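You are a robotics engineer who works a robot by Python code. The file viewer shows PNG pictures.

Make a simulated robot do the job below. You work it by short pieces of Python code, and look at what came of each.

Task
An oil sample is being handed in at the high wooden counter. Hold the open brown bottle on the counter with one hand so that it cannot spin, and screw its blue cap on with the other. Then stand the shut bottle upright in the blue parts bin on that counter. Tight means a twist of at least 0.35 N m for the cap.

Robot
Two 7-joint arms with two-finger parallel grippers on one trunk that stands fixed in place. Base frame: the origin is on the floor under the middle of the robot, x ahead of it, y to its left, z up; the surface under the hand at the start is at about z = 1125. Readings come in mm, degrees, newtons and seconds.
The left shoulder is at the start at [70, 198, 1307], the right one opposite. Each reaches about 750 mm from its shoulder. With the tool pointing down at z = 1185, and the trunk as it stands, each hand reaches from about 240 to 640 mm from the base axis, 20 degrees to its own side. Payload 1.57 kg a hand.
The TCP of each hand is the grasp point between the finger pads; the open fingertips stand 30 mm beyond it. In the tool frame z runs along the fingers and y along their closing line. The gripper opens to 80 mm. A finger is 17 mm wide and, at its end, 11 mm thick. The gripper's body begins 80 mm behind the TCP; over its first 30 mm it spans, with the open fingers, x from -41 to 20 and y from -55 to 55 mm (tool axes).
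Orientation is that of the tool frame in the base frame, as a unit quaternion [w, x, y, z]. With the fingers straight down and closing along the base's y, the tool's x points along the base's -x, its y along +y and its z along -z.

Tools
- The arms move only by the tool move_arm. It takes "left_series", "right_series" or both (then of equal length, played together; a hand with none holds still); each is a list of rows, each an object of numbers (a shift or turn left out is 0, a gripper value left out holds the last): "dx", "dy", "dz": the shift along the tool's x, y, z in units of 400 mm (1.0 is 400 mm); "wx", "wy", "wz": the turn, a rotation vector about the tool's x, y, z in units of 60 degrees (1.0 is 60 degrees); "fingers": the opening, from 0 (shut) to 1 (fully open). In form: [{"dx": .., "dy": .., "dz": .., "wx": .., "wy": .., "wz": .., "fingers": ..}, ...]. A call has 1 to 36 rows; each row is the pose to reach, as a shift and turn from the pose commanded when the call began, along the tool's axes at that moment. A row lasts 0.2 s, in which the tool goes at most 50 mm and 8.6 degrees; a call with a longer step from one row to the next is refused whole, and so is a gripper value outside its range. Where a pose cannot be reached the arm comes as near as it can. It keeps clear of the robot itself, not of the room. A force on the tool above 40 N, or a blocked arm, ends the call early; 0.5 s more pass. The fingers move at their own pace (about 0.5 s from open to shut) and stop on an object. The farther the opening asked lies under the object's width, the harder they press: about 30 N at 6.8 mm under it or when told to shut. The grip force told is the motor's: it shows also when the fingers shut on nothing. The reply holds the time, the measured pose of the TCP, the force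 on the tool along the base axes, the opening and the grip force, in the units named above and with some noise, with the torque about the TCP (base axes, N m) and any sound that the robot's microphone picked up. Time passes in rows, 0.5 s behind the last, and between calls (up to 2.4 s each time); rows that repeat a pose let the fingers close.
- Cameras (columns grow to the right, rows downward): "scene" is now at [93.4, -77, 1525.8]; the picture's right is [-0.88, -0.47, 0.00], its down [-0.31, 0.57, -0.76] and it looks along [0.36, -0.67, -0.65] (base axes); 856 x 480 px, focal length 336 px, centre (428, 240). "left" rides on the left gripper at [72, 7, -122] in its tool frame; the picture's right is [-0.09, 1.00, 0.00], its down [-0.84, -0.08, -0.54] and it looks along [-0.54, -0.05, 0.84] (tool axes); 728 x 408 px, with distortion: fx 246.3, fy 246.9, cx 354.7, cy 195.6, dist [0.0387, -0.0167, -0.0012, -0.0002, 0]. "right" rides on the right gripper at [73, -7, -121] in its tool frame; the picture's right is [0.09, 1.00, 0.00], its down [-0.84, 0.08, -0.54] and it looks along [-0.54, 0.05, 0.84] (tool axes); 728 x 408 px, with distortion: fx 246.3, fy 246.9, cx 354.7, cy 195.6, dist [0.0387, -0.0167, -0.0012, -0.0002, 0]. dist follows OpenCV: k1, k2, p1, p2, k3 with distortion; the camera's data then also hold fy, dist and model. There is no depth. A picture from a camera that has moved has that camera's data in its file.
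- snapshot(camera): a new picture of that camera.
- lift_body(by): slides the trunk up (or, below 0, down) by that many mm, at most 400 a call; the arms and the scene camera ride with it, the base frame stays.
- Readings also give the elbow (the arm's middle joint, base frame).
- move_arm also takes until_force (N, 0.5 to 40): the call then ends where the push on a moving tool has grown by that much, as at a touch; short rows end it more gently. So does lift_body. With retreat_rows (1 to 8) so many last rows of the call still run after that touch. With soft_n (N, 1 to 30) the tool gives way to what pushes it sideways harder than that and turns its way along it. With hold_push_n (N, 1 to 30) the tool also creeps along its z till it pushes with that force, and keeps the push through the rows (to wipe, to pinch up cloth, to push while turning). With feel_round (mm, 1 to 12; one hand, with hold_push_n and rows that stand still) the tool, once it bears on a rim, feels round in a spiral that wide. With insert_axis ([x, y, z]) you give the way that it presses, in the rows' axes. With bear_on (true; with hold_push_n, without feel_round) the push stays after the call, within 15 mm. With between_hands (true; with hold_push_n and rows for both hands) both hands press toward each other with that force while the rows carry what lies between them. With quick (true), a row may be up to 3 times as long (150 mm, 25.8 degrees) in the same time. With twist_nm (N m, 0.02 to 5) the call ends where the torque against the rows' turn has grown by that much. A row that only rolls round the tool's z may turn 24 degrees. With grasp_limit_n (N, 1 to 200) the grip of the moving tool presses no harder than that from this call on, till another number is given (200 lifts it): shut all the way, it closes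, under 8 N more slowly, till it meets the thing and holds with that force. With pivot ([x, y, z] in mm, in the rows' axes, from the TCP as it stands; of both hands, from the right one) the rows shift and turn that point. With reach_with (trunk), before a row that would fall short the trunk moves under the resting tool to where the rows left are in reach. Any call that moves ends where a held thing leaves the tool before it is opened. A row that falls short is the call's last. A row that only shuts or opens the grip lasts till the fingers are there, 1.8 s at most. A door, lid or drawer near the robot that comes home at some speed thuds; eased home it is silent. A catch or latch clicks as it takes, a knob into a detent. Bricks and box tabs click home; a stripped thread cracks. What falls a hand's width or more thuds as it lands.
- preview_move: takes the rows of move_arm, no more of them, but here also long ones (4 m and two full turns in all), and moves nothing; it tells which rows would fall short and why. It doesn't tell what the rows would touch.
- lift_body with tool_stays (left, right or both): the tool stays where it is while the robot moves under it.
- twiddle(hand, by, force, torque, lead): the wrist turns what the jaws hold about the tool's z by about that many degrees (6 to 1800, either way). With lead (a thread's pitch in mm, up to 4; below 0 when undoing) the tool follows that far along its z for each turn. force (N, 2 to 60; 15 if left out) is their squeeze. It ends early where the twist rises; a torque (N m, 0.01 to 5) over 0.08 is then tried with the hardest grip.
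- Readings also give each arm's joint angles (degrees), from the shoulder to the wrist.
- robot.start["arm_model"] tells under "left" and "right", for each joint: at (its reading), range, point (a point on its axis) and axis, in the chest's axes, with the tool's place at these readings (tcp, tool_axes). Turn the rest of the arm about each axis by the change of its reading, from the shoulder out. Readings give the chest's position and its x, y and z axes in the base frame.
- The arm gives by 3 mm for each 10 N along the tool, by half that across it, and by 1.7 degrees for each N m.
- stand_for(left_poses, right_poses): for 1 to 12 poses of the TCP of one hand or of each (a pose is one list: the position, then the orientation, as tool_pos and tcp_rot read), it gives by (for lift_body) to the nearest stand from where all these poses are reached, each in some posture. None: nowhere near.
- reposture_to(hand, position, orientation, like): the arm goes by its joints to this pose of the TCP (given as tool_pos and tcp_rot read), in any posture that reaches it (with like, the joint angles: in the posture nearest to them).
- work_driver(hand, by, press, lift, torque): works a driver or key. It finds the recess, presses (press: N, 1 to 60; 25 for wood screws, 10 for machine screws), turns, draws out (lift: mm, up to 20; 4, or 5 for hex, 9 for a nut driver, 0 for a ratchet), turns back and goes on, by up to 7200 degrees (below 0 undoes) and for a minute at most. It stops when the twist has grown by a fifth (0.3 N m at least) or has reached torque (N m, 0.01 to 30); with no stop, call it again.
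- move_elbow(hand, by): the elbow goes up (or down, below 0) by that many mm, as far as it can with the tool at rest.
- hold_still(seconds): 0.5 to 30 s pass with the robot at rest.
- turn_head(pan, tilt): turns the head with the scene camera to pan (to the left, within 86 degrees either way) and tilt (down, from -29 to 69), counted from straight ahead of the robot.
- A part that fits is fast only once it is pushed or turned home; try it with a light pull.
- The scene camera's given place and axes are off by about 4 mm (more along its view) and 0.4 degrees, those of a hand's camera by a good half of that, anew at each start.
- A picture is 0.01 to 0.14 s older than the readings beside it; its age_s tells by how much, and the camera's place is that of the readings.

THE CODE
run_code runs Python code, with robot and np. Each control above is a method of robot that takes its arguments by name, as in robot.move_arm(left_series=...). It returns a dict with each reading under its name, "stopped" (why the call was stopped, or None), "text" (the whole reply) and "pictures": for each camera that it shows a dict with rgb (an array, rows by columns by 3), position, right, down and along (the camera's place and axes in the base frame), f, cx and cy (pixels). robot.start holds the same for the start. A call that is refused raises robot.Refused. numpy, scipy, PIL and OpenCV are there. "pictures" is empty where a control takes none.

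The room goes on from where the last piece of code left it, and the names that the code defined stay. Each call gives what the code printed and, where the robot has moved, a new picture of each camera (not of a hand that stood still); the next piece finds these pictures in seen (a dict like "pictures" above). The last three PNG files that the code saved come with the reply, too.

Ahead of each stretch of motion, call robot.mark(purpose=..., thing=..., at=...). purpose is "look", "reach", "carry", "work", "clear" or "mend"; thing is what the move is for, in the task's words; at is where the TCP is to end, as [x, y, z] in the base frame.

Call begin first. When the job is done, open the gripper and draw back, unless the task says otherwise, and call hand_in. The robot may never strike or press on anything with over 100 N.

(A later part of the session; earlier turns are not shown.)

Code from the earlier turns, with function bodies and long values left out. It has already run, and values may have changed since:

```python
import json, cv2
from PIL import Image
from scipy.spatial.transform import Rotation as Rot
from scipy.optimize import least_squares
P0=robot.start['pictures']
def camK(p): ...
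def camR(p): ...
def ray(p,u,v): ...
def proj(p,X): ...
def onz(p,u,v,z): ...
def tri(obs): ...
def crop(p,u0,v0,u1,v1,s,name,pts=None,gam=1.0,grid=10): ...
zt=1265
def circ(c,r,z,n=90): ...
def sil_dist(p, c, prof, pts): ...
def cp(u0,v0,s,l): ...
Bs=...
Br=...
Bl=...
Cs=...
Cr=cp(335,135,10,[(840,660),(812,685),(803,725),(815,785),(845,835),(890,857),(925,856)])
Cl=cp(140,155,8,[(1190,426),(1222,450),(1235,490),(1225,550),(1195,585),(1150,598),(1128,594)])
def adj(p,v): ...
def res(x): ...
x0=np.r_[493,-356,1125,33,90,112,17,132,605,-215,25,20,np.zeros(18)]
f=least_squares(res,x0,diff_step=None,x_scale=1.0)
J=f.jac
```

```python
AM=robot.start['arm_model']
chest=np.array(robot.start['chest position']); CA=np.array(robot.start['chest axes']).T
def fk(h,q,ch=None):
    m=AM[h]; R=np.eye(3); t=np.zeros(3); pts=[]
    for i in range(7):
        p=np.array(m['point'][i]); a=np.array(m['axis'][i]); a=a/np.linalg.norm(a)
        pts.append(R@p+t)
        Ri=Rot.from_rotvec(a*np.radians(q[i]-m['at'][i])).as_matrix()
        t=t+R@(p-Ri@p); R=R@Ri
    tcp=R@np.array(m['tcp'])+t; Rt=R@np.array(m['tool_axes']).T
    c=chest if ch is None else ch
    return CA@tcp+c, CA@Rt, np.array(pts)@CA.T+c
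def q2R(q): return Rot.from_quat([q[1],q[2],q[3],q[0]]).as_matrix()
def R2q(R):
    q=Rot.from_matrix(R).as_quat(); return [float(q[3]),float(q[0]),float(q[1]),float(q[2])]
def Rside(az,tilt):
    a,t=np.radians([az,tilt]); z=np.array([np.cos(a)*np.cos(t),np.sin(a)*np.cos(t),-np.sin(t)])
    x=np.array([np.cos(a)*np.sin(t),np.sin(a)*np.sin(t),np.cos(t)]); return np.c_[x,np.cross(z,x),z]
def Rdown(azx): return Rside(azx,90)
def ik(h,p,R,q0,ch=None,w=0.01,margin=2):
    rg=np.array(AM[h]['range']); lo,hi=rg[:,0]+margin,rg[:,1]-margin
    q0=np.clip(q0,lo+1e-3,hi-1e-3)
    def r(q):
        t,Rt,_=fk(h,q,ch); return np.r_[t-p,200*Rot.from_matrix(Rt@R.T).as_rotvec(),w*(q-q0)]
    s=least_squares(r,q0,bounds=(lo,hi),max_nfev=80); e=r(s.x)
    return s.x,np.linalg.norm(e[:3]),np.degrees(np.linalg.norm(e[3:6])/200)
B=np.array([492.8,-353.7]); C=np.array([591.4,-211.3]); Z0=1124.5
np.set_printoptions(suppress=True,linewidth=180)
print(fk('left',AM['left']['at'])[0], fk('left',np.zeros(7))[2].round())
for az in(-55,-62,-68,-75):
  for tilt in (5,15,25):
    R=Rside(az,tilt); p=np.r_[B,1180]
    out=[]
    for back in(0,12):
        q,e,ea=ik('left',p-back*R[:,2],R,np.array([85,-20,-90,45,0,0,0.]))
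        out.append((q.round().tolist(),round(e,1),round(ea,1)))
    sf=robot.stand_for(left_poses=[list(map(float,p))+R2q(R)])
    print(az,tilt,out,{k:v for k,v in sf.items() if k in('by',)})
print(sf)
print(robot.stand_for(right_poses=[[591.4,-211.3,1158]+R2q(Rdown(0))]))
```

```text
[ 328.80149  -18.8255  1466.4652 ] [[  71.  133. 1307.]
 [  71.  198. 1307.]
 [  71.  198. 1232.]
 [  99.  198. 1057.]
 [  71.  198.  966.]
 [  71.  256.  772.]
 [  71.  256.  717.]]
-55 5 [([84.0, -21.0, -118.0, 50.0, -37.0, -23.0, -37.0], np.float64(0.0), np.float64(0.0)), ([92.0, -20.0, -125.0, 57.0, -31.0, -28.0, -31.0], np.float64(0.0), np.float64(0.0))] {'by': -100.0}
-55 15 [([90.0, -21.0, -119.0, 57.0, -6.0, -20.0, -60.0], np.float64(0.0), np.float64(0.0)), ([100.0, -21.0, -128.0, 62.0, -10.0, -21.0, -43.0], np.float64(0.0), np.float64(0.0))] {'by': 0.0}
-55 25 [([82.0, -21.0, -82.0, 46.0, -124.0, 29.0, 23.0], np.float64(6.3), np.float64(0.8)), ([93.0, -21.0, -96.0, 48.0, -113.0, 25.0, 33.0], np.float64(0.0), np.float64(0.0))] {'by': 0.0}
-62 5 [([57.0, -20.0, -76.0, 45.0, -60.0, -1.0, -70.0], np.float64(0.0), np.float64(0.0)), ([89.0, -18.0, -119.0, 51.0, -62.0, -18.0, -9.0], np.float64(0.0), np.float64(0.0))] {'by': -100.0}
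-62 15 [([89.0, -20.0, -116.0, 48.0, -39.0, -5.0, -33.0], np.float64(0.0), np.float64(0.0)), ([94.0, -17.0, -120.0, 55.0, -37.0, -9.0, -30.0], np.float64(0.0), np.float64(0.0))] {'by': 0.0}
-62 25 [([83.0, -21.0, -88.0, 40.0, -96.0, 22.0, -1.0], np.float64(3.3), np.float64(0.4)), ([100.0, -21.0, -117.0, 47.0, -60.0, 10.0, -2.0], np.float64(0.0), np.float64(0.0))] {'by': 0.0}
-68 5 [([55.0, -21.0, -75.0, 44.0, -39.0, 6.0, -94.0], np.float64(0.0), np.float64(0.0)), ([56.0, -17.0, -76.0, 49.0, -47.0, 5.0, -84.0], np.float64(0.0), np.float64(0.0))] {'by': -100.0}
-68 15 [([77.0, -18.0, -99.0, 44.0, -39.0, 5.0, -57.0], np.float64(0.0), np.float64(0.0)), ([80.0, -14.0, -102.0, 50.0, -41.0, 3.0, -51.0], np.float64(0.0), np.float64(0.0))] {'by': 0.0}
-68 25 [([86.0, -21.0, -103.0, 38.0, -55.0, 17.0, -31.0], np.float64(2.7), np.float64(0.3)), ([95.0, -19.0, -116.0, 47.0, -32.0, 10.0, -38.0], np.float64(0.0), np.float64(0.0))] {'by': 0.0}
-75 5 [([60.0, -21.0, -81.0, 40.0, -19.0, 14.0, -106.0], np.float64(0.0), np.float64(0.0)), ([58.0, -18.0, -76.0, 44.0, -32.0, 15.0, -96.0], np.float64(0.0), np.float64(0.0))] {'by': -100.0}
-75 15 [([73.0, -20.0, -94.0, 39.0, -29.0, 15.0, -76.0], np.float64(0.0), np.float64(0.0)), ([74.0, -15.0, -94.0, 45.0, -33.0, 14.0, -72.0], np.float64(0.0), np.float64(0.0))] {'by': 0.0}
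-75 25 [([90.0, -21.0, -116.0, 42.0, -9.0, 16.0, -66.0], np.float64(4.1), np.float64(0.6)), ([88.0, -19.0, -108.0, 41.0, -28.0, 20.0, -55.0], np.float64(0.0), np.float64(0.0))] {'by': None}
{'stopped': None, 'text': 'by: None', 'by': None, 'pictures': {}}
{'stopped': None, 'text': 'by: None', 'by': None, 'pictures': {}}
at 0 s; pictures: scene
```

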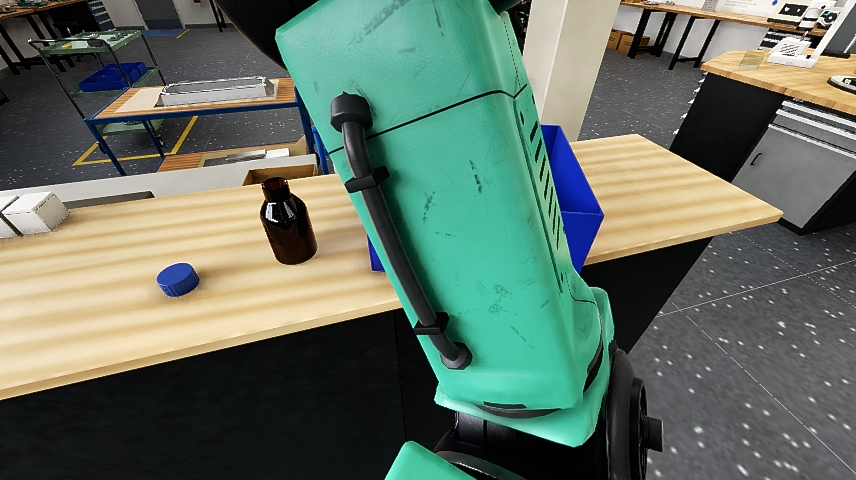

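```python
qR=np.array(AM['right']['at']); qL=np.array(AM['left']['at'])
for name,p in [('cap',[591.4,-211.3,1158]),('caphi',[591.4,-211.3,1230]),('top',[493,-354,1275]),('tophi',[493,-354,1320]),('bin',[280,-520,1280]),('binhi',[280,-520,1440]),('bothi',[493,-354,1430])]:
    for azx in(180,-90,0,90):
        R=Rdown(azx); best=[]
        for seed in ([120,0,90,50,40,90,0],[90,10,0,40,90,90,0],[90,10,0,40,-90,-90,0]):
            for j7 in(-100,100):
                s=np.array(seed,float); s[6]=j7
                q,e,ea=ik('right',np.array(p,float),R,s); best.append((round(e+ea*3,1),q.round().tolist()))
        best.sort(key=lambda a:a[0])
        print(name,azx,best[0],robot.stand_for(right_poses=[p+R2q(R)])['by'])
```

```text
cap 180 (np.float64(0.0), [109.0, -21.0, 113.0, 56.0, 67.0, 87.0, 149.0]) None
cap -90 (np.float64(0.0), [108.0, -21.0, 112.0, 56.0, 68.0, 87.0, 58.0]) None
cap 0 (np.float64(0.0), [108.0, -21.0, 112.0, 56.0, 68.0, 87.0, -32.0]) None
cap 90 (np.float64(0.0), [112.0, -18.0, 121.0, 55.0, 59.0, 84.0, -119.0]) None
caphi 180 (np.float64(0.0), [113.0, -16.0, 109.0, 45.0, 65.0, 97.0, 153.0]) None
caphi -90 (np.float64(0.0), [110.0, -17.0, 102.0, 46.0, 72.0, 99.0, 62.0]) None
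caphi 0 (np.float64(0.0), [112.0, -16.0, 108.0, 45.0, 67.0, 97.0, -27.0]) None
caphi 90 (np.float64(0.0), [115.0, -14.0, 117.0, 44.0, 59.0, 95.0, -115.0]) None
top 180 (np.float64(0.0), [125.0, -16.0, 103.0, 77.0, 57.0, 95.0, 121.0]) 0.0
top -90 (np.float64(0.0), [116.0, -18.0, 91.0, 78.0, 67.0, 102.0, 27.0]) 0.0
top 0 (np.float64(0.0), [123.0, -17.0, 100.0, 78.0, 59.0, 97.0, -60.0]) 0.0
top 90 (np.float64(0.0), [134.0, -12.0, 116.0, 75.0, 45.0, 89.0, -143.0]) 0.0
tophi 180 (np.float64(0.0), [127.0, -13.0, 100.0, 68.0, 56.0, 102.0, 124.0]) 0.0
tophi -90 (np.float64(0.0), [119.0, -14.0, 88.0, 70.0, 66.0, 108.0, 30.0]) 0.0
tophi 0 (np.float64(0.0), [126.0, -13.0, 97.0, 69.0, 58.0, 103.0, -57.0]) 0.0
tophi 90 (np.float64(0.0), [135.0, -9.0, 113.0, 66.0, 45.0, 97.0, -141.0]) 0.0
bin 180 (np.float64(0.0), [138.0, 0.0, 88.0, 98.0, 42.0, 85.0, 84.0]) 0.0
bin -90 (np.float64(0.0), [119.0, 1.0, 74.0, 100.0, 59.0, 98.0, -17.0]) 0.0
bin 0 (np.float64(0.0), [134.0, -0.0, 85.0, 98.0, 46.0, 88.0, -99.0]) 0.0
bin 90 (np.float64(0.0), [159.0, 6.0, 104.0, 93.0, 19.0, 76.0, -170.0]) 0.0
binhi 180 (np.float64(0.0), [150.0, 11.0, 81.0, 57.0, 34.0, 113.0, 95.0]) 0.0
binhi -90 (np.float64(0.0), [150.0, 11.0, 81.0, 57.0, 34.0, 113.0, 5.0]) 0.0
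binhi 0 (np.float64(0.0), [150.0, 11.0, 81.0, 57.0, 34.0, 113.0, -85.0]) 0.0
binhi 90 (np.float64(0.0), [157.0, 13.0, 92.0, 54.0, 24.0, 111.0, -169.0]) 0.0
bothi 180 (np.float64(18.4), [141.0, 9.0, 125.0, 30.0, 31.0, 113.0, 144.0]) None
bothi -90 (np.float64(18.4), [141.0, 9.0, 125.0, 30.0, 31.0, 113.0, 54.0]) None
bothi 0 (np.float64(18.5), [141.0, 9.0, 125.0, 30.0, 31.0, 113.0, -36.0]) None
bothi 90 (np.float64(18.4), [141.0, 9.0, 125.0, 30.0, 31.0, 113.0, -126.0]) None
at 0 s; pictures: scene
```

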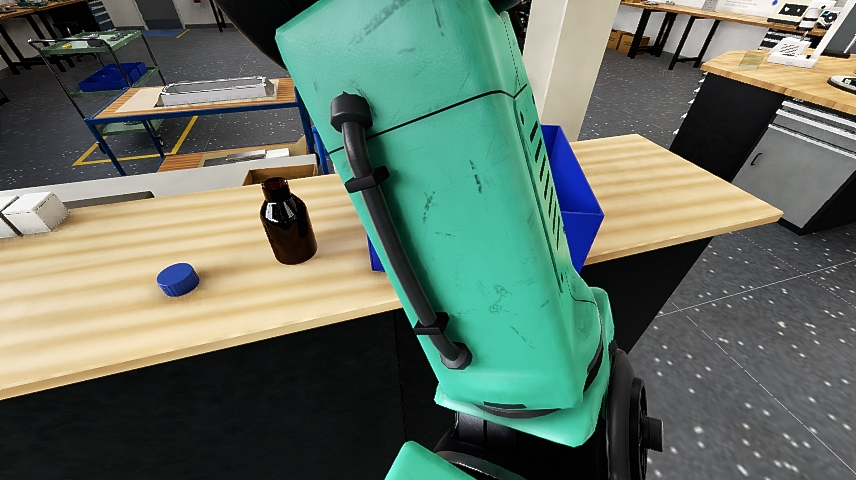

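```python
last=robot.start
cmd={h:(np.array(last[h+'_tool_pos']),q2R(last[h+'_tcp_rot'])) for h in('left','right')}
def row(h,p,R,f=None,base=None):
    p0,R0=base or cmd[h]
    d=R0.T@(np.array(p)-p0)/400; w=np.degrees(Rot.from_matrix(R0.T@R).as_rotvec())/60
    r=dict(dx=float(d[0]),dy=float(d[1]),dz=float(d[2]),wx=float(w[0]),wy=float(w[1]),wz=float(w[2]))
    if f is not None: r['fingers']=float(f)
    return r
for azx in(180,-90,-10):
    r=robot.preview_move(right_series=[row('right',[560,-250,1300],Rdown(azx)),row('right',[591,-211,1220],Rdown(azx)),row('right',[591,-211,1158],Rdown(azx))])
    print(azx,r['text'])
print(r.keys())
```

```text
180 every row is in reach
-90 every row is in reach
-10 every row is in reach
dict_keys(['stopped', 'text', 'every row is in reach', 'pictures'])
at 0 s; pictures: scene
```

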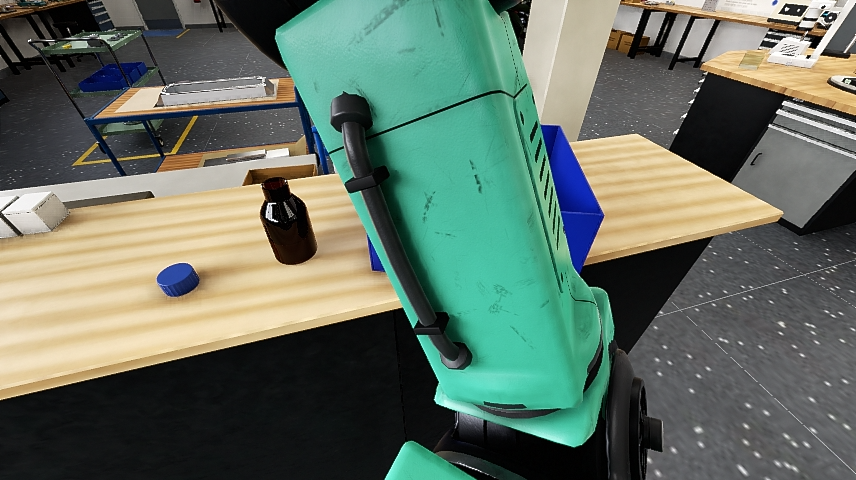

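```python
from scipy.spatial.transform import Slerp
def sl(Ra,Rb,s): return Ra@Rot.from_rotvec(s*Rot.from_matrix(Ra.T@Rb).as_rotvec()).as_matrix()
for az in(-55,-62,-68):
  for tilt in (8,15,22):
    R=Rside(az,tilt); p=np.r_[B,1180]; hd=np.r_[R[:2,2],0]; hd/=np.linalg.norm(hd)
    pre=p-100*R[:,2]
    q=qL.copy(); p0,R0=cmd['left']
    for s in np.linspace(0,1,15)[1:]:
        q,e,ea=ik('left',p0+(pre-p0)*s,sl(R0,R,s),q,w=.05)
    qp=q.copy()
    for s in np.linspace(0,1,5)[1:]:
        q,e,ea=ik('left',pre+(p-pre)*s,R,q,w=.05)
    r=robot.preview_move(left_series=[row('left',pre,R),row('left',p-15*R[:,2],R),row('left',p,R),row('left',p+10*R[:,2],R)])
    print(az,tilt,round(np.degrees(Rot.from_matrix(R0.T@R).magnitude())),qp.round(),q.round(),round(e,1),fk('left',q)[2][3].round(),r['text'])
```

```text
-55 8 139 [ 109.   -7. -118.   99.  162.   44.  136.] [  88.  -21. -104.   60.  162.   25.  116.] 7.2 [ 294.   84. 1291.] left hand would fall short: row 1, 2, 3, 4 (row 1: the arm would meet the robot's body; short by 50.0 mm and 18.0 degrees; the last pose is in reach with the trunk moved by -50.0 mm; with reach_with the robot looks for a place from which the rows are in reach)
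-55 15 137 [ 135.  -20. -130.   98.  162.   35.  170.] [  99.  -21. -114.   63.  162.   19.  134.] 15.0 [ 294.   85. 1330.] left hand would fall short: row 1, 2, 3, 4 (row 1: joint 5 at its end (1 is at the shoulder); short by 49.0 mm and 18.0 degrees; another posture of the arm reaches the last pose; with reach_with the robot looks for a place from which the rows are in reach)
-55 22 135 [ 137.  -18. -128.   95.  162.   21.  170.] [ 108.  -21. -120.   65.  162.   11.  147.] 25.1 [ 289.   86. 1363.] left hand would fall short: row 1, 2, 3, 4 (row 1: joint 5, 7 at its end (1 is at the shoulder); short by 47.0 mm and 16.0 degrees; the last pose is in reach with the trunk moved by -50.0 mm; with reach_with the robot looks for a place from which the rows are in reach)
-62 8 134 [ 129.  -20. -131.   99.  162.   44.  164.] [  95.  -21. -110.   61.  162.   18.  127.] 4.2 [ 295.   84. 1319.] left hand would fall short: row 1, 2, 3, 4 (row 1: the arm would meet the robot's body; short by 11.0 mm and 4.0 degrees; the last pose is in reach with the trunk moved by -50.0 mm; with reach_with the robot looks for a place from which the rows are in reach)
-62 15 132 [ 136.  -20. -130.   98.  162.   33.  170.] [ 102.  -21. -115.   62.  162.   13.  136.] 12.1 [ 293.   85. 1342.] left hand would fall short: row 1, 2, 3, 4 (row 1: the arm would meet the robot's body; short by 20.0 mm and 7.0 degrees; another posture of the arm reaches the last pose; with reach_with the robot looks for a place from which the rows are in reach)
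-62 22 129 [ 138.  -17. -128.   95.  162.   19.  170.] [ 108.  -21. -118.   63.  162.    6.  144.] 21.0 [ 289.   86. 1363.] left hand would fall short: row 1, 2, 3, 4 (row 1: the arm would meet the robot's body; short by 23.0 mm and 8.0 degrees; another posture of the arm reaches the last pose; with reach_with the robot looks for a place from which the rows are in reach)
-68 8 130 [ 108.    1. -113.   96.  162.   25.  130.] [  95.  -21. -109.   59.  158.   11.  129.] 0.1 [ 295.   84. 1319.] left hand would fall short: row 4 (row 4: the arm would meet the robot's body; short by 9.0 mm and 0.0 degrees; another posture of the arm reaches the last pose; with reach_with the robot looks for a place from which the rows are in reach)
-68 15 127 [ 126.  -10. -124.   96.  162.   24.  154.] [ 101.  -21. -113.   60.  162.    6.  133.] 8.1 [ 293.   85. 1340.] left hand would fall short: row 2, 3, 4 (row 2: the arm would meet the robot's body; short by 16.0 mm and 0.0 degrees; another posture of the arm reaches the last pose; with reach_with the robot looks for a place from which the rows are in reach)
-68 22 125 [ 135.  -15. -126.   93.  162.   15.  165.] [ 103.  -21. -115.   60.  128.   -2.  170.] 12.0 [ 292.   85. 1345.] left hand would fall short: row 2, 3, 4 (row 2: the arm would meet the robot's body; short by 68.0 mm and 0.0 degrees; another posture of the arm reaches the last pose; with reach_with the robot looks for a place from which the rows are in reach)
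at 0 s; pictures: scene
```

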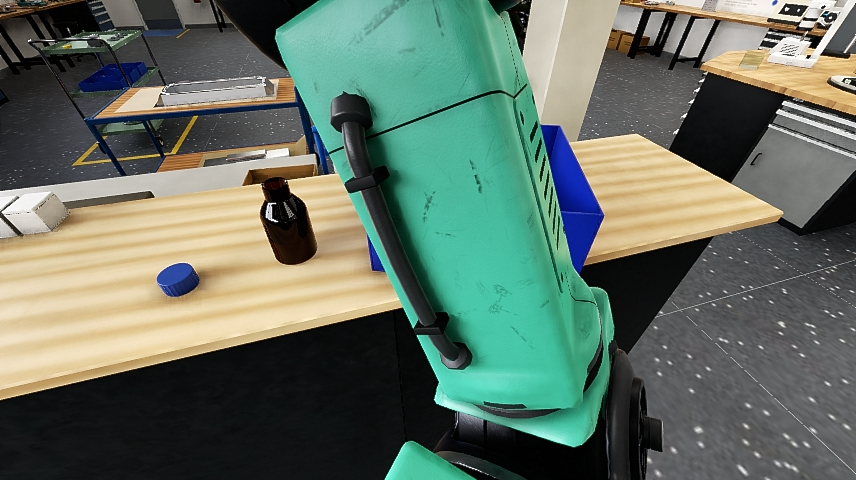

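```python
for az in(-55,-62,-68):
  for tilt in (10,15,20):
    R=Rside(az,tilt); p=np.r_[B,1180]
    pre=p-100*R[:,2]
    q=qL.copy(); p0,R0=cmd['left']; rows=[]
    for s in np.linspace(0,1,29)[1:]:
        Rs=Rside(180+(az-180)*s,90)@Rot.from_rotvec([0,np.radians((90-tilt)*s**1.5),0]).as_matrix()
        ps=p0+(pre-p0)*np.array([s,s**1.5,s])
        q,e,ea=ik('left',ps,Rs,q,w=.05); rows.append(row('left',ps,Rs))
    assert np.allclose(Rs,R)
    qp=q.copy()
    for s in np.linspace(0,1,5)[1:]:
        q,e,ea=ik('left',pre+(p-pre)*s,R,q,w=.05)
    r=robot.preview_move(left_series=rows+[row('left',p-15*R[:,2],R),row('left',p,R),row('left',p+10*R[:,2],R)])
    print(az,tilt,qp.round(),q.round(),round(e,1),fk('left',q)[2][3].round(),r['text'])
```

```text
-55 10 [ 102.   -2. -123.   95.  -17.  -40.  -49.] [  88.  -21. -120.   54.  -22.  -21.  -46.] 0.0 [ 295.   86. 1286.] left hand would fall short: row 10, 11, 12, 13, 14, 15, 16, 17, 18, 19, 20, 21, 22, 23, 24, 25, 26, 27, 28, 29, 30, 31 (row 10: the arm would meet the robot's body; short by 15.0 mm and 10.0 degrees; another posture of the arm reaches the last pose; with reach_with the robot looks for a place from which the rows are in reach)
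-55 15 [ 101.   -1. -118.   97.   -4.  -37.  -62.] [  89.  -21. -118.   57.   -5.  -21.  -63.] 0.0 [ 296.   87. 1291.] left hand would fall short: row 10, 11, 12, 13, 14, 15, 16, 17, 18, 19, 20, 21, 22, 23, 24, 25, 26, 27, 28, 29, 30, 31 (row 10: the arm would meet the robot's body; short by 12.0 mm and 8.0 degrees; another posture of the arm reaches the last pose; with reach_with the robot looks for a place from which the rows are in reach)
-55 20 [ 103.   -1. -114.   98.   10.  -36.  -74.] [  91.  -21. -116.   60.   14.  -22.  -81.] 0.1 [ 295.   85. 1299.] left hand would fall short: row 10, 11, 12, 13, 14, 15, 16, 17, 18, 19, 20, 21, 22, 23, 24, 25, 26, 27, 28, 29, 30, 31 (row 10: the arm would meet the robot's body; short by 10.0 mm and 6.0 degrees; another posture of the arm reaches the last pose; with reach_with the robot looks for a place from which the rows are in reach)
-62 10 [  92.    5. -114.   90.  -28.  -26.  -53.] [  75.  -17. -101.   48.  -39.   -7.  -56.] 0.1 [ 292.   97. 1241.] left hand would fall short: row 10, 11, 12, 13, 14, 15, 16, 17, 18, 19, 20, 21, 22, 23, 24, 25, 26, 27, 28 (row 10: the arm would meet the robot's body; short by 15.0 mm and 11.0 degrees; another posture of the arm reaches the last pose; with reach_with the robot looks for a place from which the rows are in reach)
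-62 15 [  95.    5. -113.   94.  -10.  -25.  -68.] [  82.  -18. -109.   54.  -11.  -10.  -72.] 0.0 [ 298.   97. 1268.] left hand would fall short: row 10, 11, 12, 13, 14, 15, 16, 17, 18, 19, 20, 21, 22, 23, 24, 25, 26, 27, 28 (row 10: the arm would meet the robot's body; short by 12.0 mm and 8.0 degrees; another posture of the arm reaches the last pose; with reach_with the robot looks for a place from which the rows are in reach)
-62 20 [  99.    4. -112.   96.    8.  -25.  -80.] [  89.  -19. -114.   58.   12.  -12.  -85.] 0.0 [ 299.   93. 1293.] left hand would fall short: row 10, 11, 12, 13, 14, 15, 16, 17, 18, 19, 20, 21, 22, 23, 24, 25, 26, 27 (row 10: the arm would meet the robot's body; short by 9.0 mm and 6.0 degrees; another posture of the arm reaches the last pose; with reach_with the robot looks for a place from which the rows are in reach)
-68 10 [  81.    9. -103.   86.  -32.  -12.  -64.] [ 67. -18. -89.  46. -34.   3. -78.] 0.0 [ 282.   95. 1218.] left hand would fall short: row 10, 11, 12, 13, 14, 15, 16, 17, 18, 19, 20, 21, 22, 23, 24, 25, 26, 31 (row 10: the arm would meet the robot's body; short by 15.0 mm and 11.0 degrees; the last pose is in reach with the trunk moved by -50.0 mm; with reach_with the robot looks for a place from which the rows are in reach)
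-68 15 [  89.    8. -108.   89.  -12.  -13.  -75.] [  79.  -17. -104.   51.  -10.   -1.  -82.] 0.0 [ 296.   99. 1255.] left hand would fall short: row 10, 11, 12, 13, 14, 15, 16, 17, 18, 19, 20, 21, 22, 23, 24, 25 (row 10: the arm would meet the robot's body; short by 12.0 mm and 9.0 degrees; another posture of the arm reaches the last pose; with reach_with the robot looks for a place from which the rows are in reach)
-68 20 [  98.    6. -111.   92.    7.  -14.  -85.] [  88.  -19. -114.   55.   13.   -3.  -89.] 0.0 [ 299.   95. 1289.] left hand would fall short: row 10, 11, 12, 13, 14, 15, 16, 17, 18, 19, 20, 21, 22, 23, 24, 25 (row 10: the arm would meet the robot's body; short by 9.0 mm and 6.0 degrees; another posture of the arm reaches the last pose; with reach_with the robot looks for a place from which the rows are in reach)
at 0 s; pictures: scene
```

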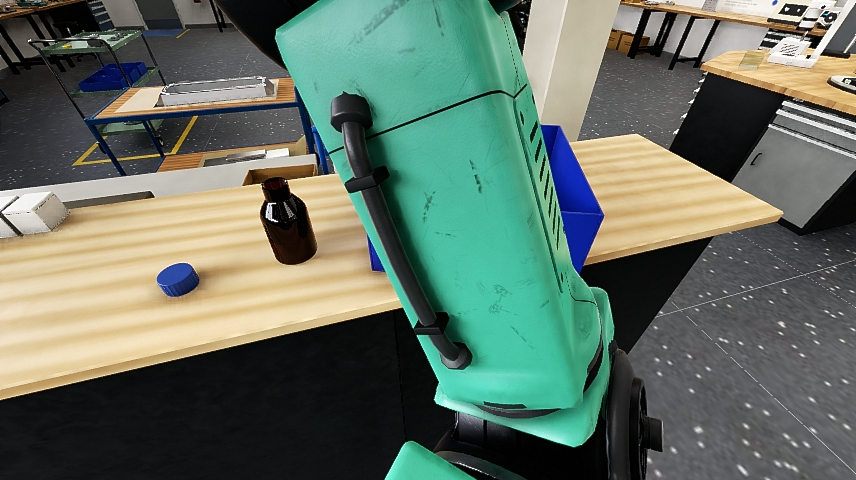

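```python
def Rz(a): return Rot.from_rotvec([0,0,np.radians(a)]).as_matrix()
for az in(-58,-63,-68):
  for tilt in (10,15,20):
    R=Rside(az,tilt); p=np.r_[B,1180]
    pre=p-95*R[:,2]
    q=qL.copy(); p0,R0=cmd['left']; rows=[]
    for s in np.linspace(0,1,31)[1:]:
        Rs=Rside(az,90+(tilt-90)*s)@Rz(-(180-az)*(1-s))
        ps=p0+(pre-p0)*s
        q,e,ea=ik('left',ps,Rs,q,w=.05); rows.append(row('left',ps,Rs))
    qp=q.copy()
    for s in np.linspace(0,1,5)[1:]:
        q,e,ea=ik('left',pre+(p-pre)*s,R,q,w=.05)
    r=robot.preview_move(left_series=rows+[row('left',p-15*R[:,2],R),row('left',p,R),row('left',p+10*R[:,2],R),row('left',p+20*R[:,2],R)])
    print(az,tilt,qp.round(),q.round(),round(e,1),fk('left',q)[2][3].round(),r['text'])
qg=np.array([92,5,-110,92,-25,-24,-58.])
for s in np.linspace(0,1,11):
    t,Rt,pts=fk('left',qL+(qg-qL)*s); print(t.round(),Rt[:,2].round(2),Rt[:,0].round(2),pts[3].round(),pts[5].round())
```

```text
-58 10 [  96.    1. -118.   92.  -21.  -33.  -53.] [  82.  -19. -112.   52.  -30.  -16.  -50.] 0.0 [ 296.   93. 1267.] left hand would fall short: row 23, 34 (row 23: the arm would meet the robot's body; short by 9.0 mm and 238.0 degrees; the last pose is in reach with the trunk moved by -100.0 mm; with reach_with the robot looks for a place from which the rows are in reach)
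-58 15 [  99.    1. -117.   94.   -8.  -31.  -63.] [  87.  -19. -115.   56.   -9.  -16.  -64.] 0.0 [ 298.   92. 1283.] left hand would fall short: row 23, 34 (row 23: the arm would meet the robot's body; short by 9.0 mm and 243.0 degrees; the last pose is in reach with the trunk moved by -50.0 mm; with reach_with the robot looks for a place from which the rows are in reach)
-58 20 [ 103.   -0. -116.   95.    7.  -30.  -72.] [  92.  -21. -118.   59.   10.  -16.  -76.] 0.0 [ 297.   87. 1303.] left hand would fall short: row 23, 34 (row 23: the arm would meet the robot's body; short by 9.0 mm and 249.0 degrees; no clear posture reaches the last pose from here; with reach_with the robot looks for a place from which the rows are in reach)
-63 10 [  83.    6. -106.   89.  -23.  -23.  -69.] [ 70. -17. -96.  50. -29.  -7. -74.] 0.0 [ 287.   98. 1227.] left hand would fall short: row 23, 34 (row 23: the arm would meet the robot's body; short by 8.0 mm and 226.0 degrees; the last pose is in reach with the trunk moved by -50.0 mm; with reach_with the robot looks for a place from which the rows are in reach)
-63 15 [  90.    5. -109.   92.   -6.  -23.  -78.] [  80.  -17. -106.   55.   -6.  -10.  -82.] 0.0 [ 297.   98. 1259.] left hand would fall short: row 23, 34 (row 23: the arm would meet the robot's body; short by 8.0 mm and 232.0 degrees; the last pose is in reach with the trunk moved by -50.0 mm; with reach_with the robot looks for a place from which the rows are in reach)
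-63 20 [  96.    4. -110.   94.   10.  -24.  -86.] [  88.  -19. -112.   58.   15.  -12.  -91.] 0.0 [ 299.   94. 1288.] left hand would fall short: row 23, 34 (row 23: the arm would meet the robot's body; short by 9.0 mm and 238.0 degrees; the last pose is in reach with the trunk moved by -50.0 mm; with reach_with the robot looks for a place from which the rows are in reach)
-68 10 [ 73.   8. -97.  88. -13. -14. -91.] [ 68. -17. -92.  50. -12.  -2. -98.] 0.0 [ 283.   98. 1218.] left hand would fall short: row 22, 34 (row 22: the arm would meet the robot's body; short by 8.0 mm and 214.0 degrees; the last pose is in reach with the trunk moved by -100.0 mm; with reach_with the robot looks for a place from which the rows are in reach)
-68 15 [  83.    8. -102.   91.    3.  -17.  -96.] [  77.  -17. -102.   55.    7.   -5. -101.] 0.0 [ 296.  101. 1251.] left hand would fall short: row 22, 34 (row 22: the arm would meet the robot's body; short by 8.0 mm and 221.0 degrees; no clear posture reaches the last pose from here; with reach_with the robot looks for a place from which the rows are in reach)
-68 20 [  91.    6. -105.   93.   19.  -19. -103.] [  86.  -18. -110.   58.   27.   -7. -108.] 0.0 [ 300.   97. 1283.] left hand would fall short: row 22, 34 (row 22: the arm would meet the robot's body; short by 8.0 mm and 227.0 degrees; no clear posture reaches the last pose from here; with reach_with the robot looks for a place from which the rows are in reach)
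[ 329.  -19. 1466.] [ 0. -0. -1.] [-1.  0. -0.] [ 181.  192. 1533.] [ 329.  -19. 1676.]
[ 409.  -17. 1444.] [ 0.21  0.02 -0.98] [-0.97  0.12 -0.21] [ 205.  192. 1519.] [ 365.  -21. 1649.]
[ 482.  -15. 1428.] [ 0.42  0.05 -0.91] [-0.87  0.32 -0.38] [ 228.  192. 1503.] [ 394.  -26. 1618.]
[ 544.  -17. 1418.] [ 0.61  0.08 -0.78] [-0.68  0.56 -0.48] [ 249.  193. 1484.] [ 415.  -34. 1583.]
[ 592.  -32. 1411.] [ 0.78  0.06 -0.63] [-0.41  0.8  -0.43] [ 268.  193. 1463.] [ 429.  -44. 1543.]
[ 621.  -61. 1403.] [ 0.89 -0.02 -0.46] [-0.1   0.96 -0.25] [ 284.  193. 1440.] [ 434.  -56. 1500.]
[ 629. -103. 1389.] [ 0.94 -0.17 -0.3 ] [0.19 0.98 0.06] [ 298.  193. 1415.] [ 432.  -68. 1453.]
[ 613. -154. 1365.] [ 0.91 -0.36 -0.19] [0.4  0.82 0.4 ] [ 308.  193. 1389.] [ 420.  -79. 1404.]
[ 572. -206. 1329.] [ 0.81 -0.57 -0.12] [0.47 0.52 0.71] [ 316.  194. 1362.] [ 401.  -87. 1354.]
[ 510. -251. 1283.] [ 0.64 -0.76 -0.11] [0.35 0.17 0.92] [ 321.  194. 1334.] [ 375.  -91. 1305.]
[ 431. -279. 1229.] [ 0.42 -0.9  -0.14] [ 0.06 -0.13  0.99] [ 322.  194. 1306.] [ 343.  -91. 1258.]
at 0 s; pictures: scene
```

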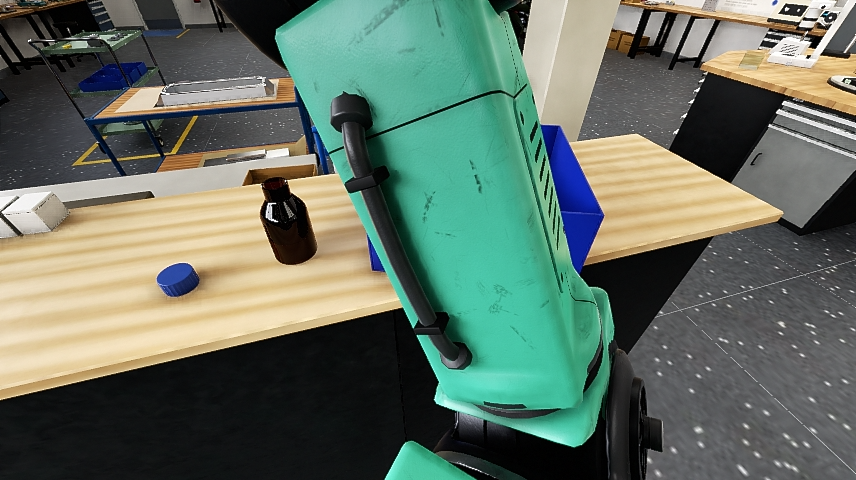

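```python
def series(h,poses,base=None):
    p0,R0=base or cmd[h]; out=[]; prev=np.zeros(3)
    for ps in poses:
        p,R=ps[0],ps[1]; f=ps[2] if len(ps)>2 else None
        d=R0.T@(np.array(p)-p0)/400; w=np.degrees(Rot.from_matrix(R0.T@R).as_rotvec()); n=np.linalg.norm(w)
        if n>1e-6:
            c=[w+k*360*w/n for k in(-1,0,1)]; w=min(c,key=lambda a:np.linalg.norm(a-prev))
        prev=w; w=w/60
        r=dict(dx=float(d[0]),dy=float(d[1]),dz=float(d[2]),wx=float(w[0]),wy=float(w[1]),wz=float(w[2]))
        if f is not None: r['fingers']=float(f)
        out.append(r)
    return out
def steps(rows):
    a=np.array([[0]*6]+[[r[k] for k in('dx','dy','dz','wx','wy','wz')] for r in rows])
    Rr=Rot.from_rotvec(np.radians(a[:,3:]*60))
    return (np.linalg.norm(np.diff(a[:,:3],axis=0),axis=1).max()*400).round(1),(np.linalg.norm(np.diff(a[:,3:],axis=0),axis=1).max()*60).round(2),np.degrees((Rr[:-1].inv()*Rr[1:]).magnitude().max()).round(2)
def trap(n,r=3):
    v=np.minimum(1,np.minimum(np.arange(1,n+1),np.arange(n,0,-1))/r); return np.cumsum(v)/v.sum()
def segd(a,b,c,d):
    s=np.linspace(0,1,25)[:,None]; A=a+(b-a)*s; Bq=c+(d-c)*s
    return np.linalg.norm(A[:,None]-Bq[None],axis=2).min()
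def segs(h,q):
    t,R,p=fk(h,q); return [(p[1],p[3]),(p[3],p[5]),(p[5],t+30*R[:,2]),(t-122*R[:,2],t-122*R[:,2]+72*R[:,0])]
def armd(ql,qr): return min(segd(*a,*b) for a in segs('left',ql) for b in segs('right',qr))
AZ,TILT=-60,14
RLg=Rside(AZ,TILT); pLg=np.r_[B,1178.]-4*RLg[:,2]; preL=pLg-90*RLg[:,2]
hovR=np.r_[C,1225.]
n=34; S=trap(n)
pl0,_=cmd['left']; pr0,_=cmd['right']
LP=[(pl0+(preL-pl0)*np.array([s,s**1.3,1-(1-s)**1.3]),Rside(AZ,90+(TILT-90)*s)@Rz(-(180-AZ)*(1-s)),1) for s in S]
RP=[(pr0+(hovR-pr0)*np.array([s,s**1.2,s]),Rdown(180+255*s),1) for s in S]
ls,rs=series('left',LP),series('right',RP); print(steps(ls),steps(rs))
ql,qr=qL.copy(),qR.copy()
for i,(a,b) in enumerate(zip(LP,RP)):
    ql,el,_=ik('left',a[0],a[1],ql,w=.05); qr,er,_=ik('right',b[0],b[1],qr,w=.05)
    if i%3==0: print(i,ql.round(),round(el,1),qr.round(),round(er,1),round(armd(ql,qr)),fk('right',qr)[2][3].round())
print(robot.preview_move(left_series=ls,right_series=rs)['text'])
print(robot.preview_move(left_series=series('left',LP+[(pLg,RLg)]),right_series=series('right',RP+[(np.r_[C,1158],Rdown(85))]))['text'])
ql2=ik('left',pLg,RLg,ql,w=.05)[0]; qr2=ik('right',np.r_[C,1158],Rdown(85),qr,w=.05)[0]; print(ql2.round(),qr2.round(),armd(ql2,qr2))
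```

```text
(np.float64(12.7), np.float64(13.01), np.float64(7.87)) (np.float64(12.7), np.float64(7.97), np.float64(7.97))
0 [ 156.    5.  -98.   65.  153. -113.   67.] 0.0 [159.  -2. 110.  60.  22. 113. 118.] 0.1 224 [ 168. -215. 1538.]
3 [ 153.   12.  -95.   79.  148. -102.   51.] 0.0 [160.  -2. 117.  63.  20. 108. 101.] 0.0 244 [ 168. -214. 1538.]
6 [148.  18. -92.  91. 141. -90.  34.] 0.0 [161.  -2. 125.  66.  17. 104.  83.] 0.0 255 [ 169. -214. 1538.]
9 [142.  22. -90. 101. 133. -79.  16.] 0.0 [161.  -0. 133.  67.  14.  99.  65.] 0.0 254 [ 172. -218. 1536.]
12 [137.  24. -90. 110. 123. -68.  -0.] 0.0 [160.   2. 141.  68.  12.  95.  48.] 0.0 248 [ 178. -224. 1533.]
15 [132.  25. -93. 117. 111. -57. -16.] 0.0 [157.   2. 145.  67.  12.  92.  28.] 0.0 209 [ 191. -223. 1526.]
18 [128.  24. -98. 121.  94. -46. -28.] 0.0 [152.  -1. 145.  67.  16.  89.   5.] 0.0 171 [ 209. -211. 1516.]
21 [ 124.   21. -105.  123.   72.  -37.  -36.] 0.0 [147.  -3. 145.  65.  21.  88. -17.] 0.0 138 [ 228. -201. 1503.]
24 [ 116.   17. -110.  119.   46.  -32.  -42.] 0.0 [141.  -5. 145.  62.  24.  87. -39.] 0.0 116 [ 246. -194. 1487.]
27 [ 108.   13. -113.  111.   22.  -30.  -50.] 0.0 [135.  -6. 145.  56.  28.  86. -60.] 0.0 114 [ 265. -189. 1467.]
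30 [ 100.    7. -115.  101.    1.  -29.  -58.] 0.0 [127.  -6. 145.  48.  30.  87. -80.] 0.0 134 [ 284. -190. 1440.]
33 [  96.    2. -115.   92.  -13.  -28.  -63.] 0.0 [121.  -4. 145.  38.  32.  89. -92.] 0.0 123 [ 297. -196. 1416.]
every row is in reach
every row is in reach
[  84.  -17. -111.   56.  -15.  -14.  -65.] [ 119.   -8.  145.   50.   35.   78. -106.] 127.67800539214015
at 0 s; pictures: scene
```

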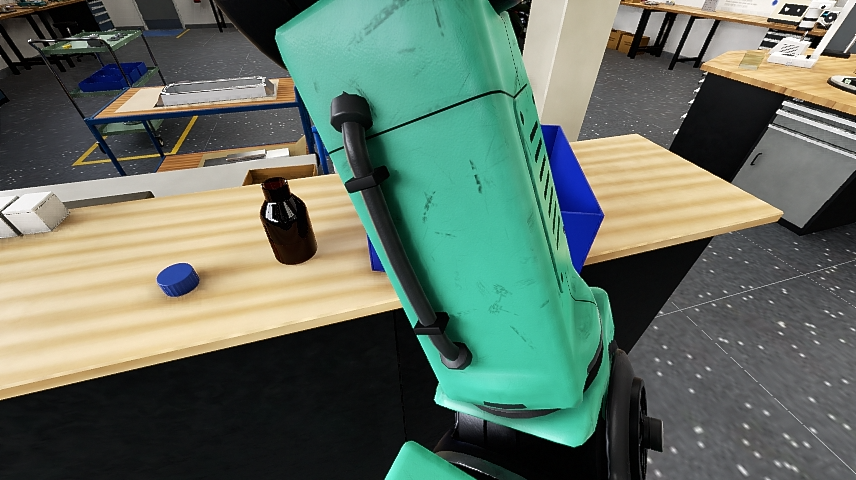

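```python
def show(r):
    print('stopped:',r['stopped']); print(r['text'])
def go(L=None,R=None,**kw):
    global last
    a={}
    if L: a['left_series']=series('left',L)
    if R: a['right_series']=series('right',R)
    r=robot.move_arm(**a,**kw); last=r
    for h,Pp in(('left',L),('right',R)):
        if Pp:
            if r['stopped'] or 'hold_push_n' in kw or 'soft_n' in kw: cmd[h]=(np.array(r[h+'_tool_pos']),q2R(r[h+'_tcp_rot']))
            else: cmd[h]=(np.array(Pp[-1][0],float),Pp[-1][1])
    show(r); return r
RP=[(pr0+(hovR-pr0)*np.array([s,s,s**1.3]),Rdown(180+255*s),1) for s in S]
pv=robot.preview_move(left_series=series('left',LP),right_series=series('right',RP)); print(pv['text'])
if pv['text'].startswith('every row'):
    robot.mark(purpose='reach',thing='open brown bottle and its blue cap',at=preL.round(1).tolist())
    r1=go(LP,RP)
```

```text
every row is in reach
stopped: None
time_s: 8.1
left_tool_pos: [445.0, -274.3, 1201.2]
left_tcp_rot: [0.309, 0.683, -0.393, 0.532]
left_force: [-0.2, -0.3, -1.1]
left_torque: [-0.01, -0.01, -0.01]
left_width: 79.8
left_finger_force: 0.1
left_joint angles: [93.5, 3.3, -112.9, 93.8, -10.6, -29.1, -67.6]
left_elbow: [319.4, 188.5, 1314.2]
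right_tool_pos: [589.4, -211.1, 1225.4]
right_tcp_rot: [-0.001, 0.792, 0.61, 0.0]
right_force: [-0.4, 0.1, 0.2]
right_torque: [0.0, 0.03, 0.02]
right_width: 80.1
right_finger_force: 0.1
right_joint angles: [121.1, -11.4, 131.6, 46.5, 45.2, 89.4, -98.5]
right_elbow: [292.0, -166.2, 1421.3]
left joints allow a turn about the tool's z of: [110.0, -170.0]
right joints allow a turn about the tool's z of: [270.0, -80.0]
trunk travel left (down, up): [-880.0, 60.0]
chest position: [3.3, -0.4, 1305.9]
chest axes: [[1.0, 0.0, -0.0029], [0.0, 1.0, 0.0005], [0.0029, -0.0005, 1.0]]
head pan, tilt: [-61.8, 40.4]
at 8 s; pictures: scene, right, left
```

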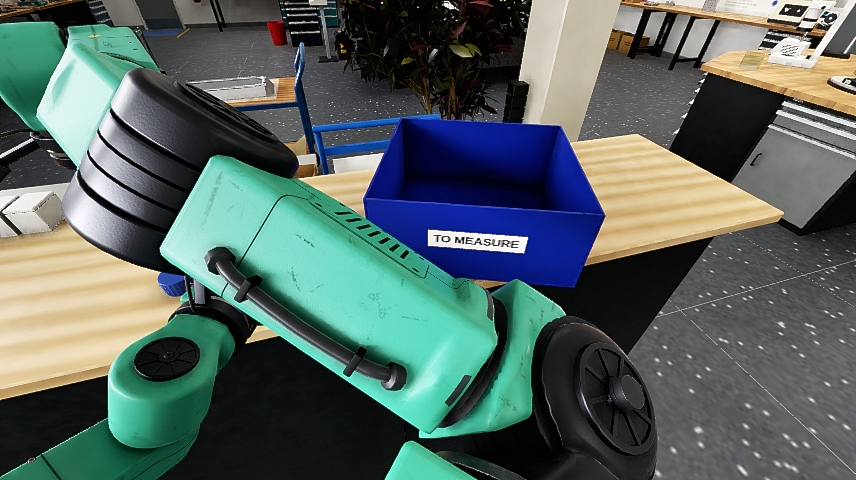

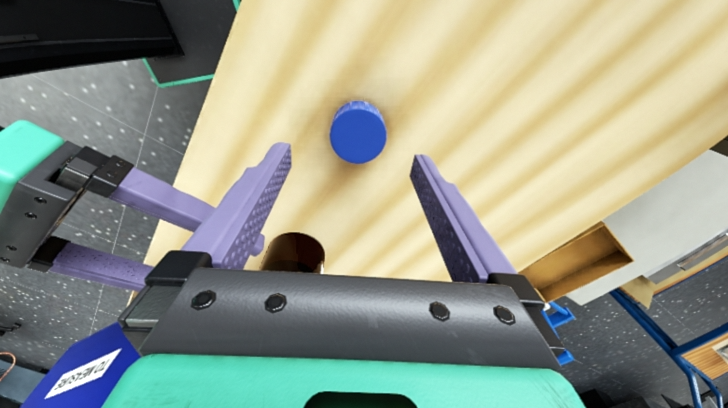

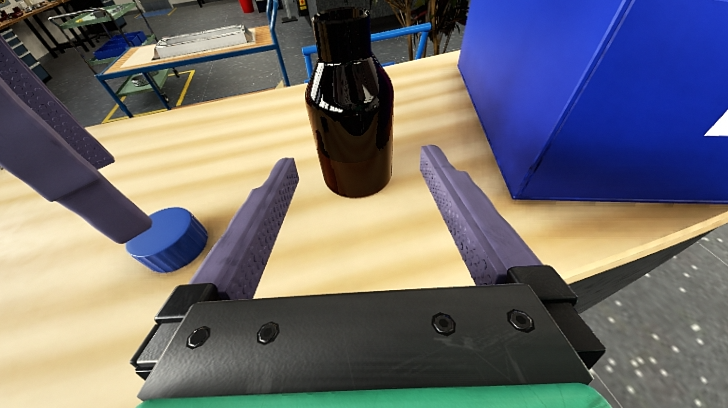

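```python
P1=dict(seen)
for c in P1: print(c,{k:v for k,v in P1[c].items() if k in('position','along','age_s')})
crop(P1['left'],280,0,420,210,6,'a.png',gam=.5)
crop(P1['right'],250,90,400,280,6,'b.png',gam=.8)
crop(P1['left'],110,195,220,285,10,'c.png',gam=.8)
```

```text
scene {'position': array([  94.9,  -76.2, 1525.7]), 'along': array([ 0.3578, -0.6711, -0.6493]), 'age_s': 0.033}
right {'position': array([ 602. , -138.2, 1347.3]), 'along': array([-0.0893, -0.532 , -0.8421]), 'age_s': 0.021}
left {'position': array([ 390.5, -189.1, 1301.3]), 'along': array([ 0.3829, -0.5701, -0.7269]), 'age_s': 0.035}
at 8 s; pictures: a.png, b.png, c.png
```

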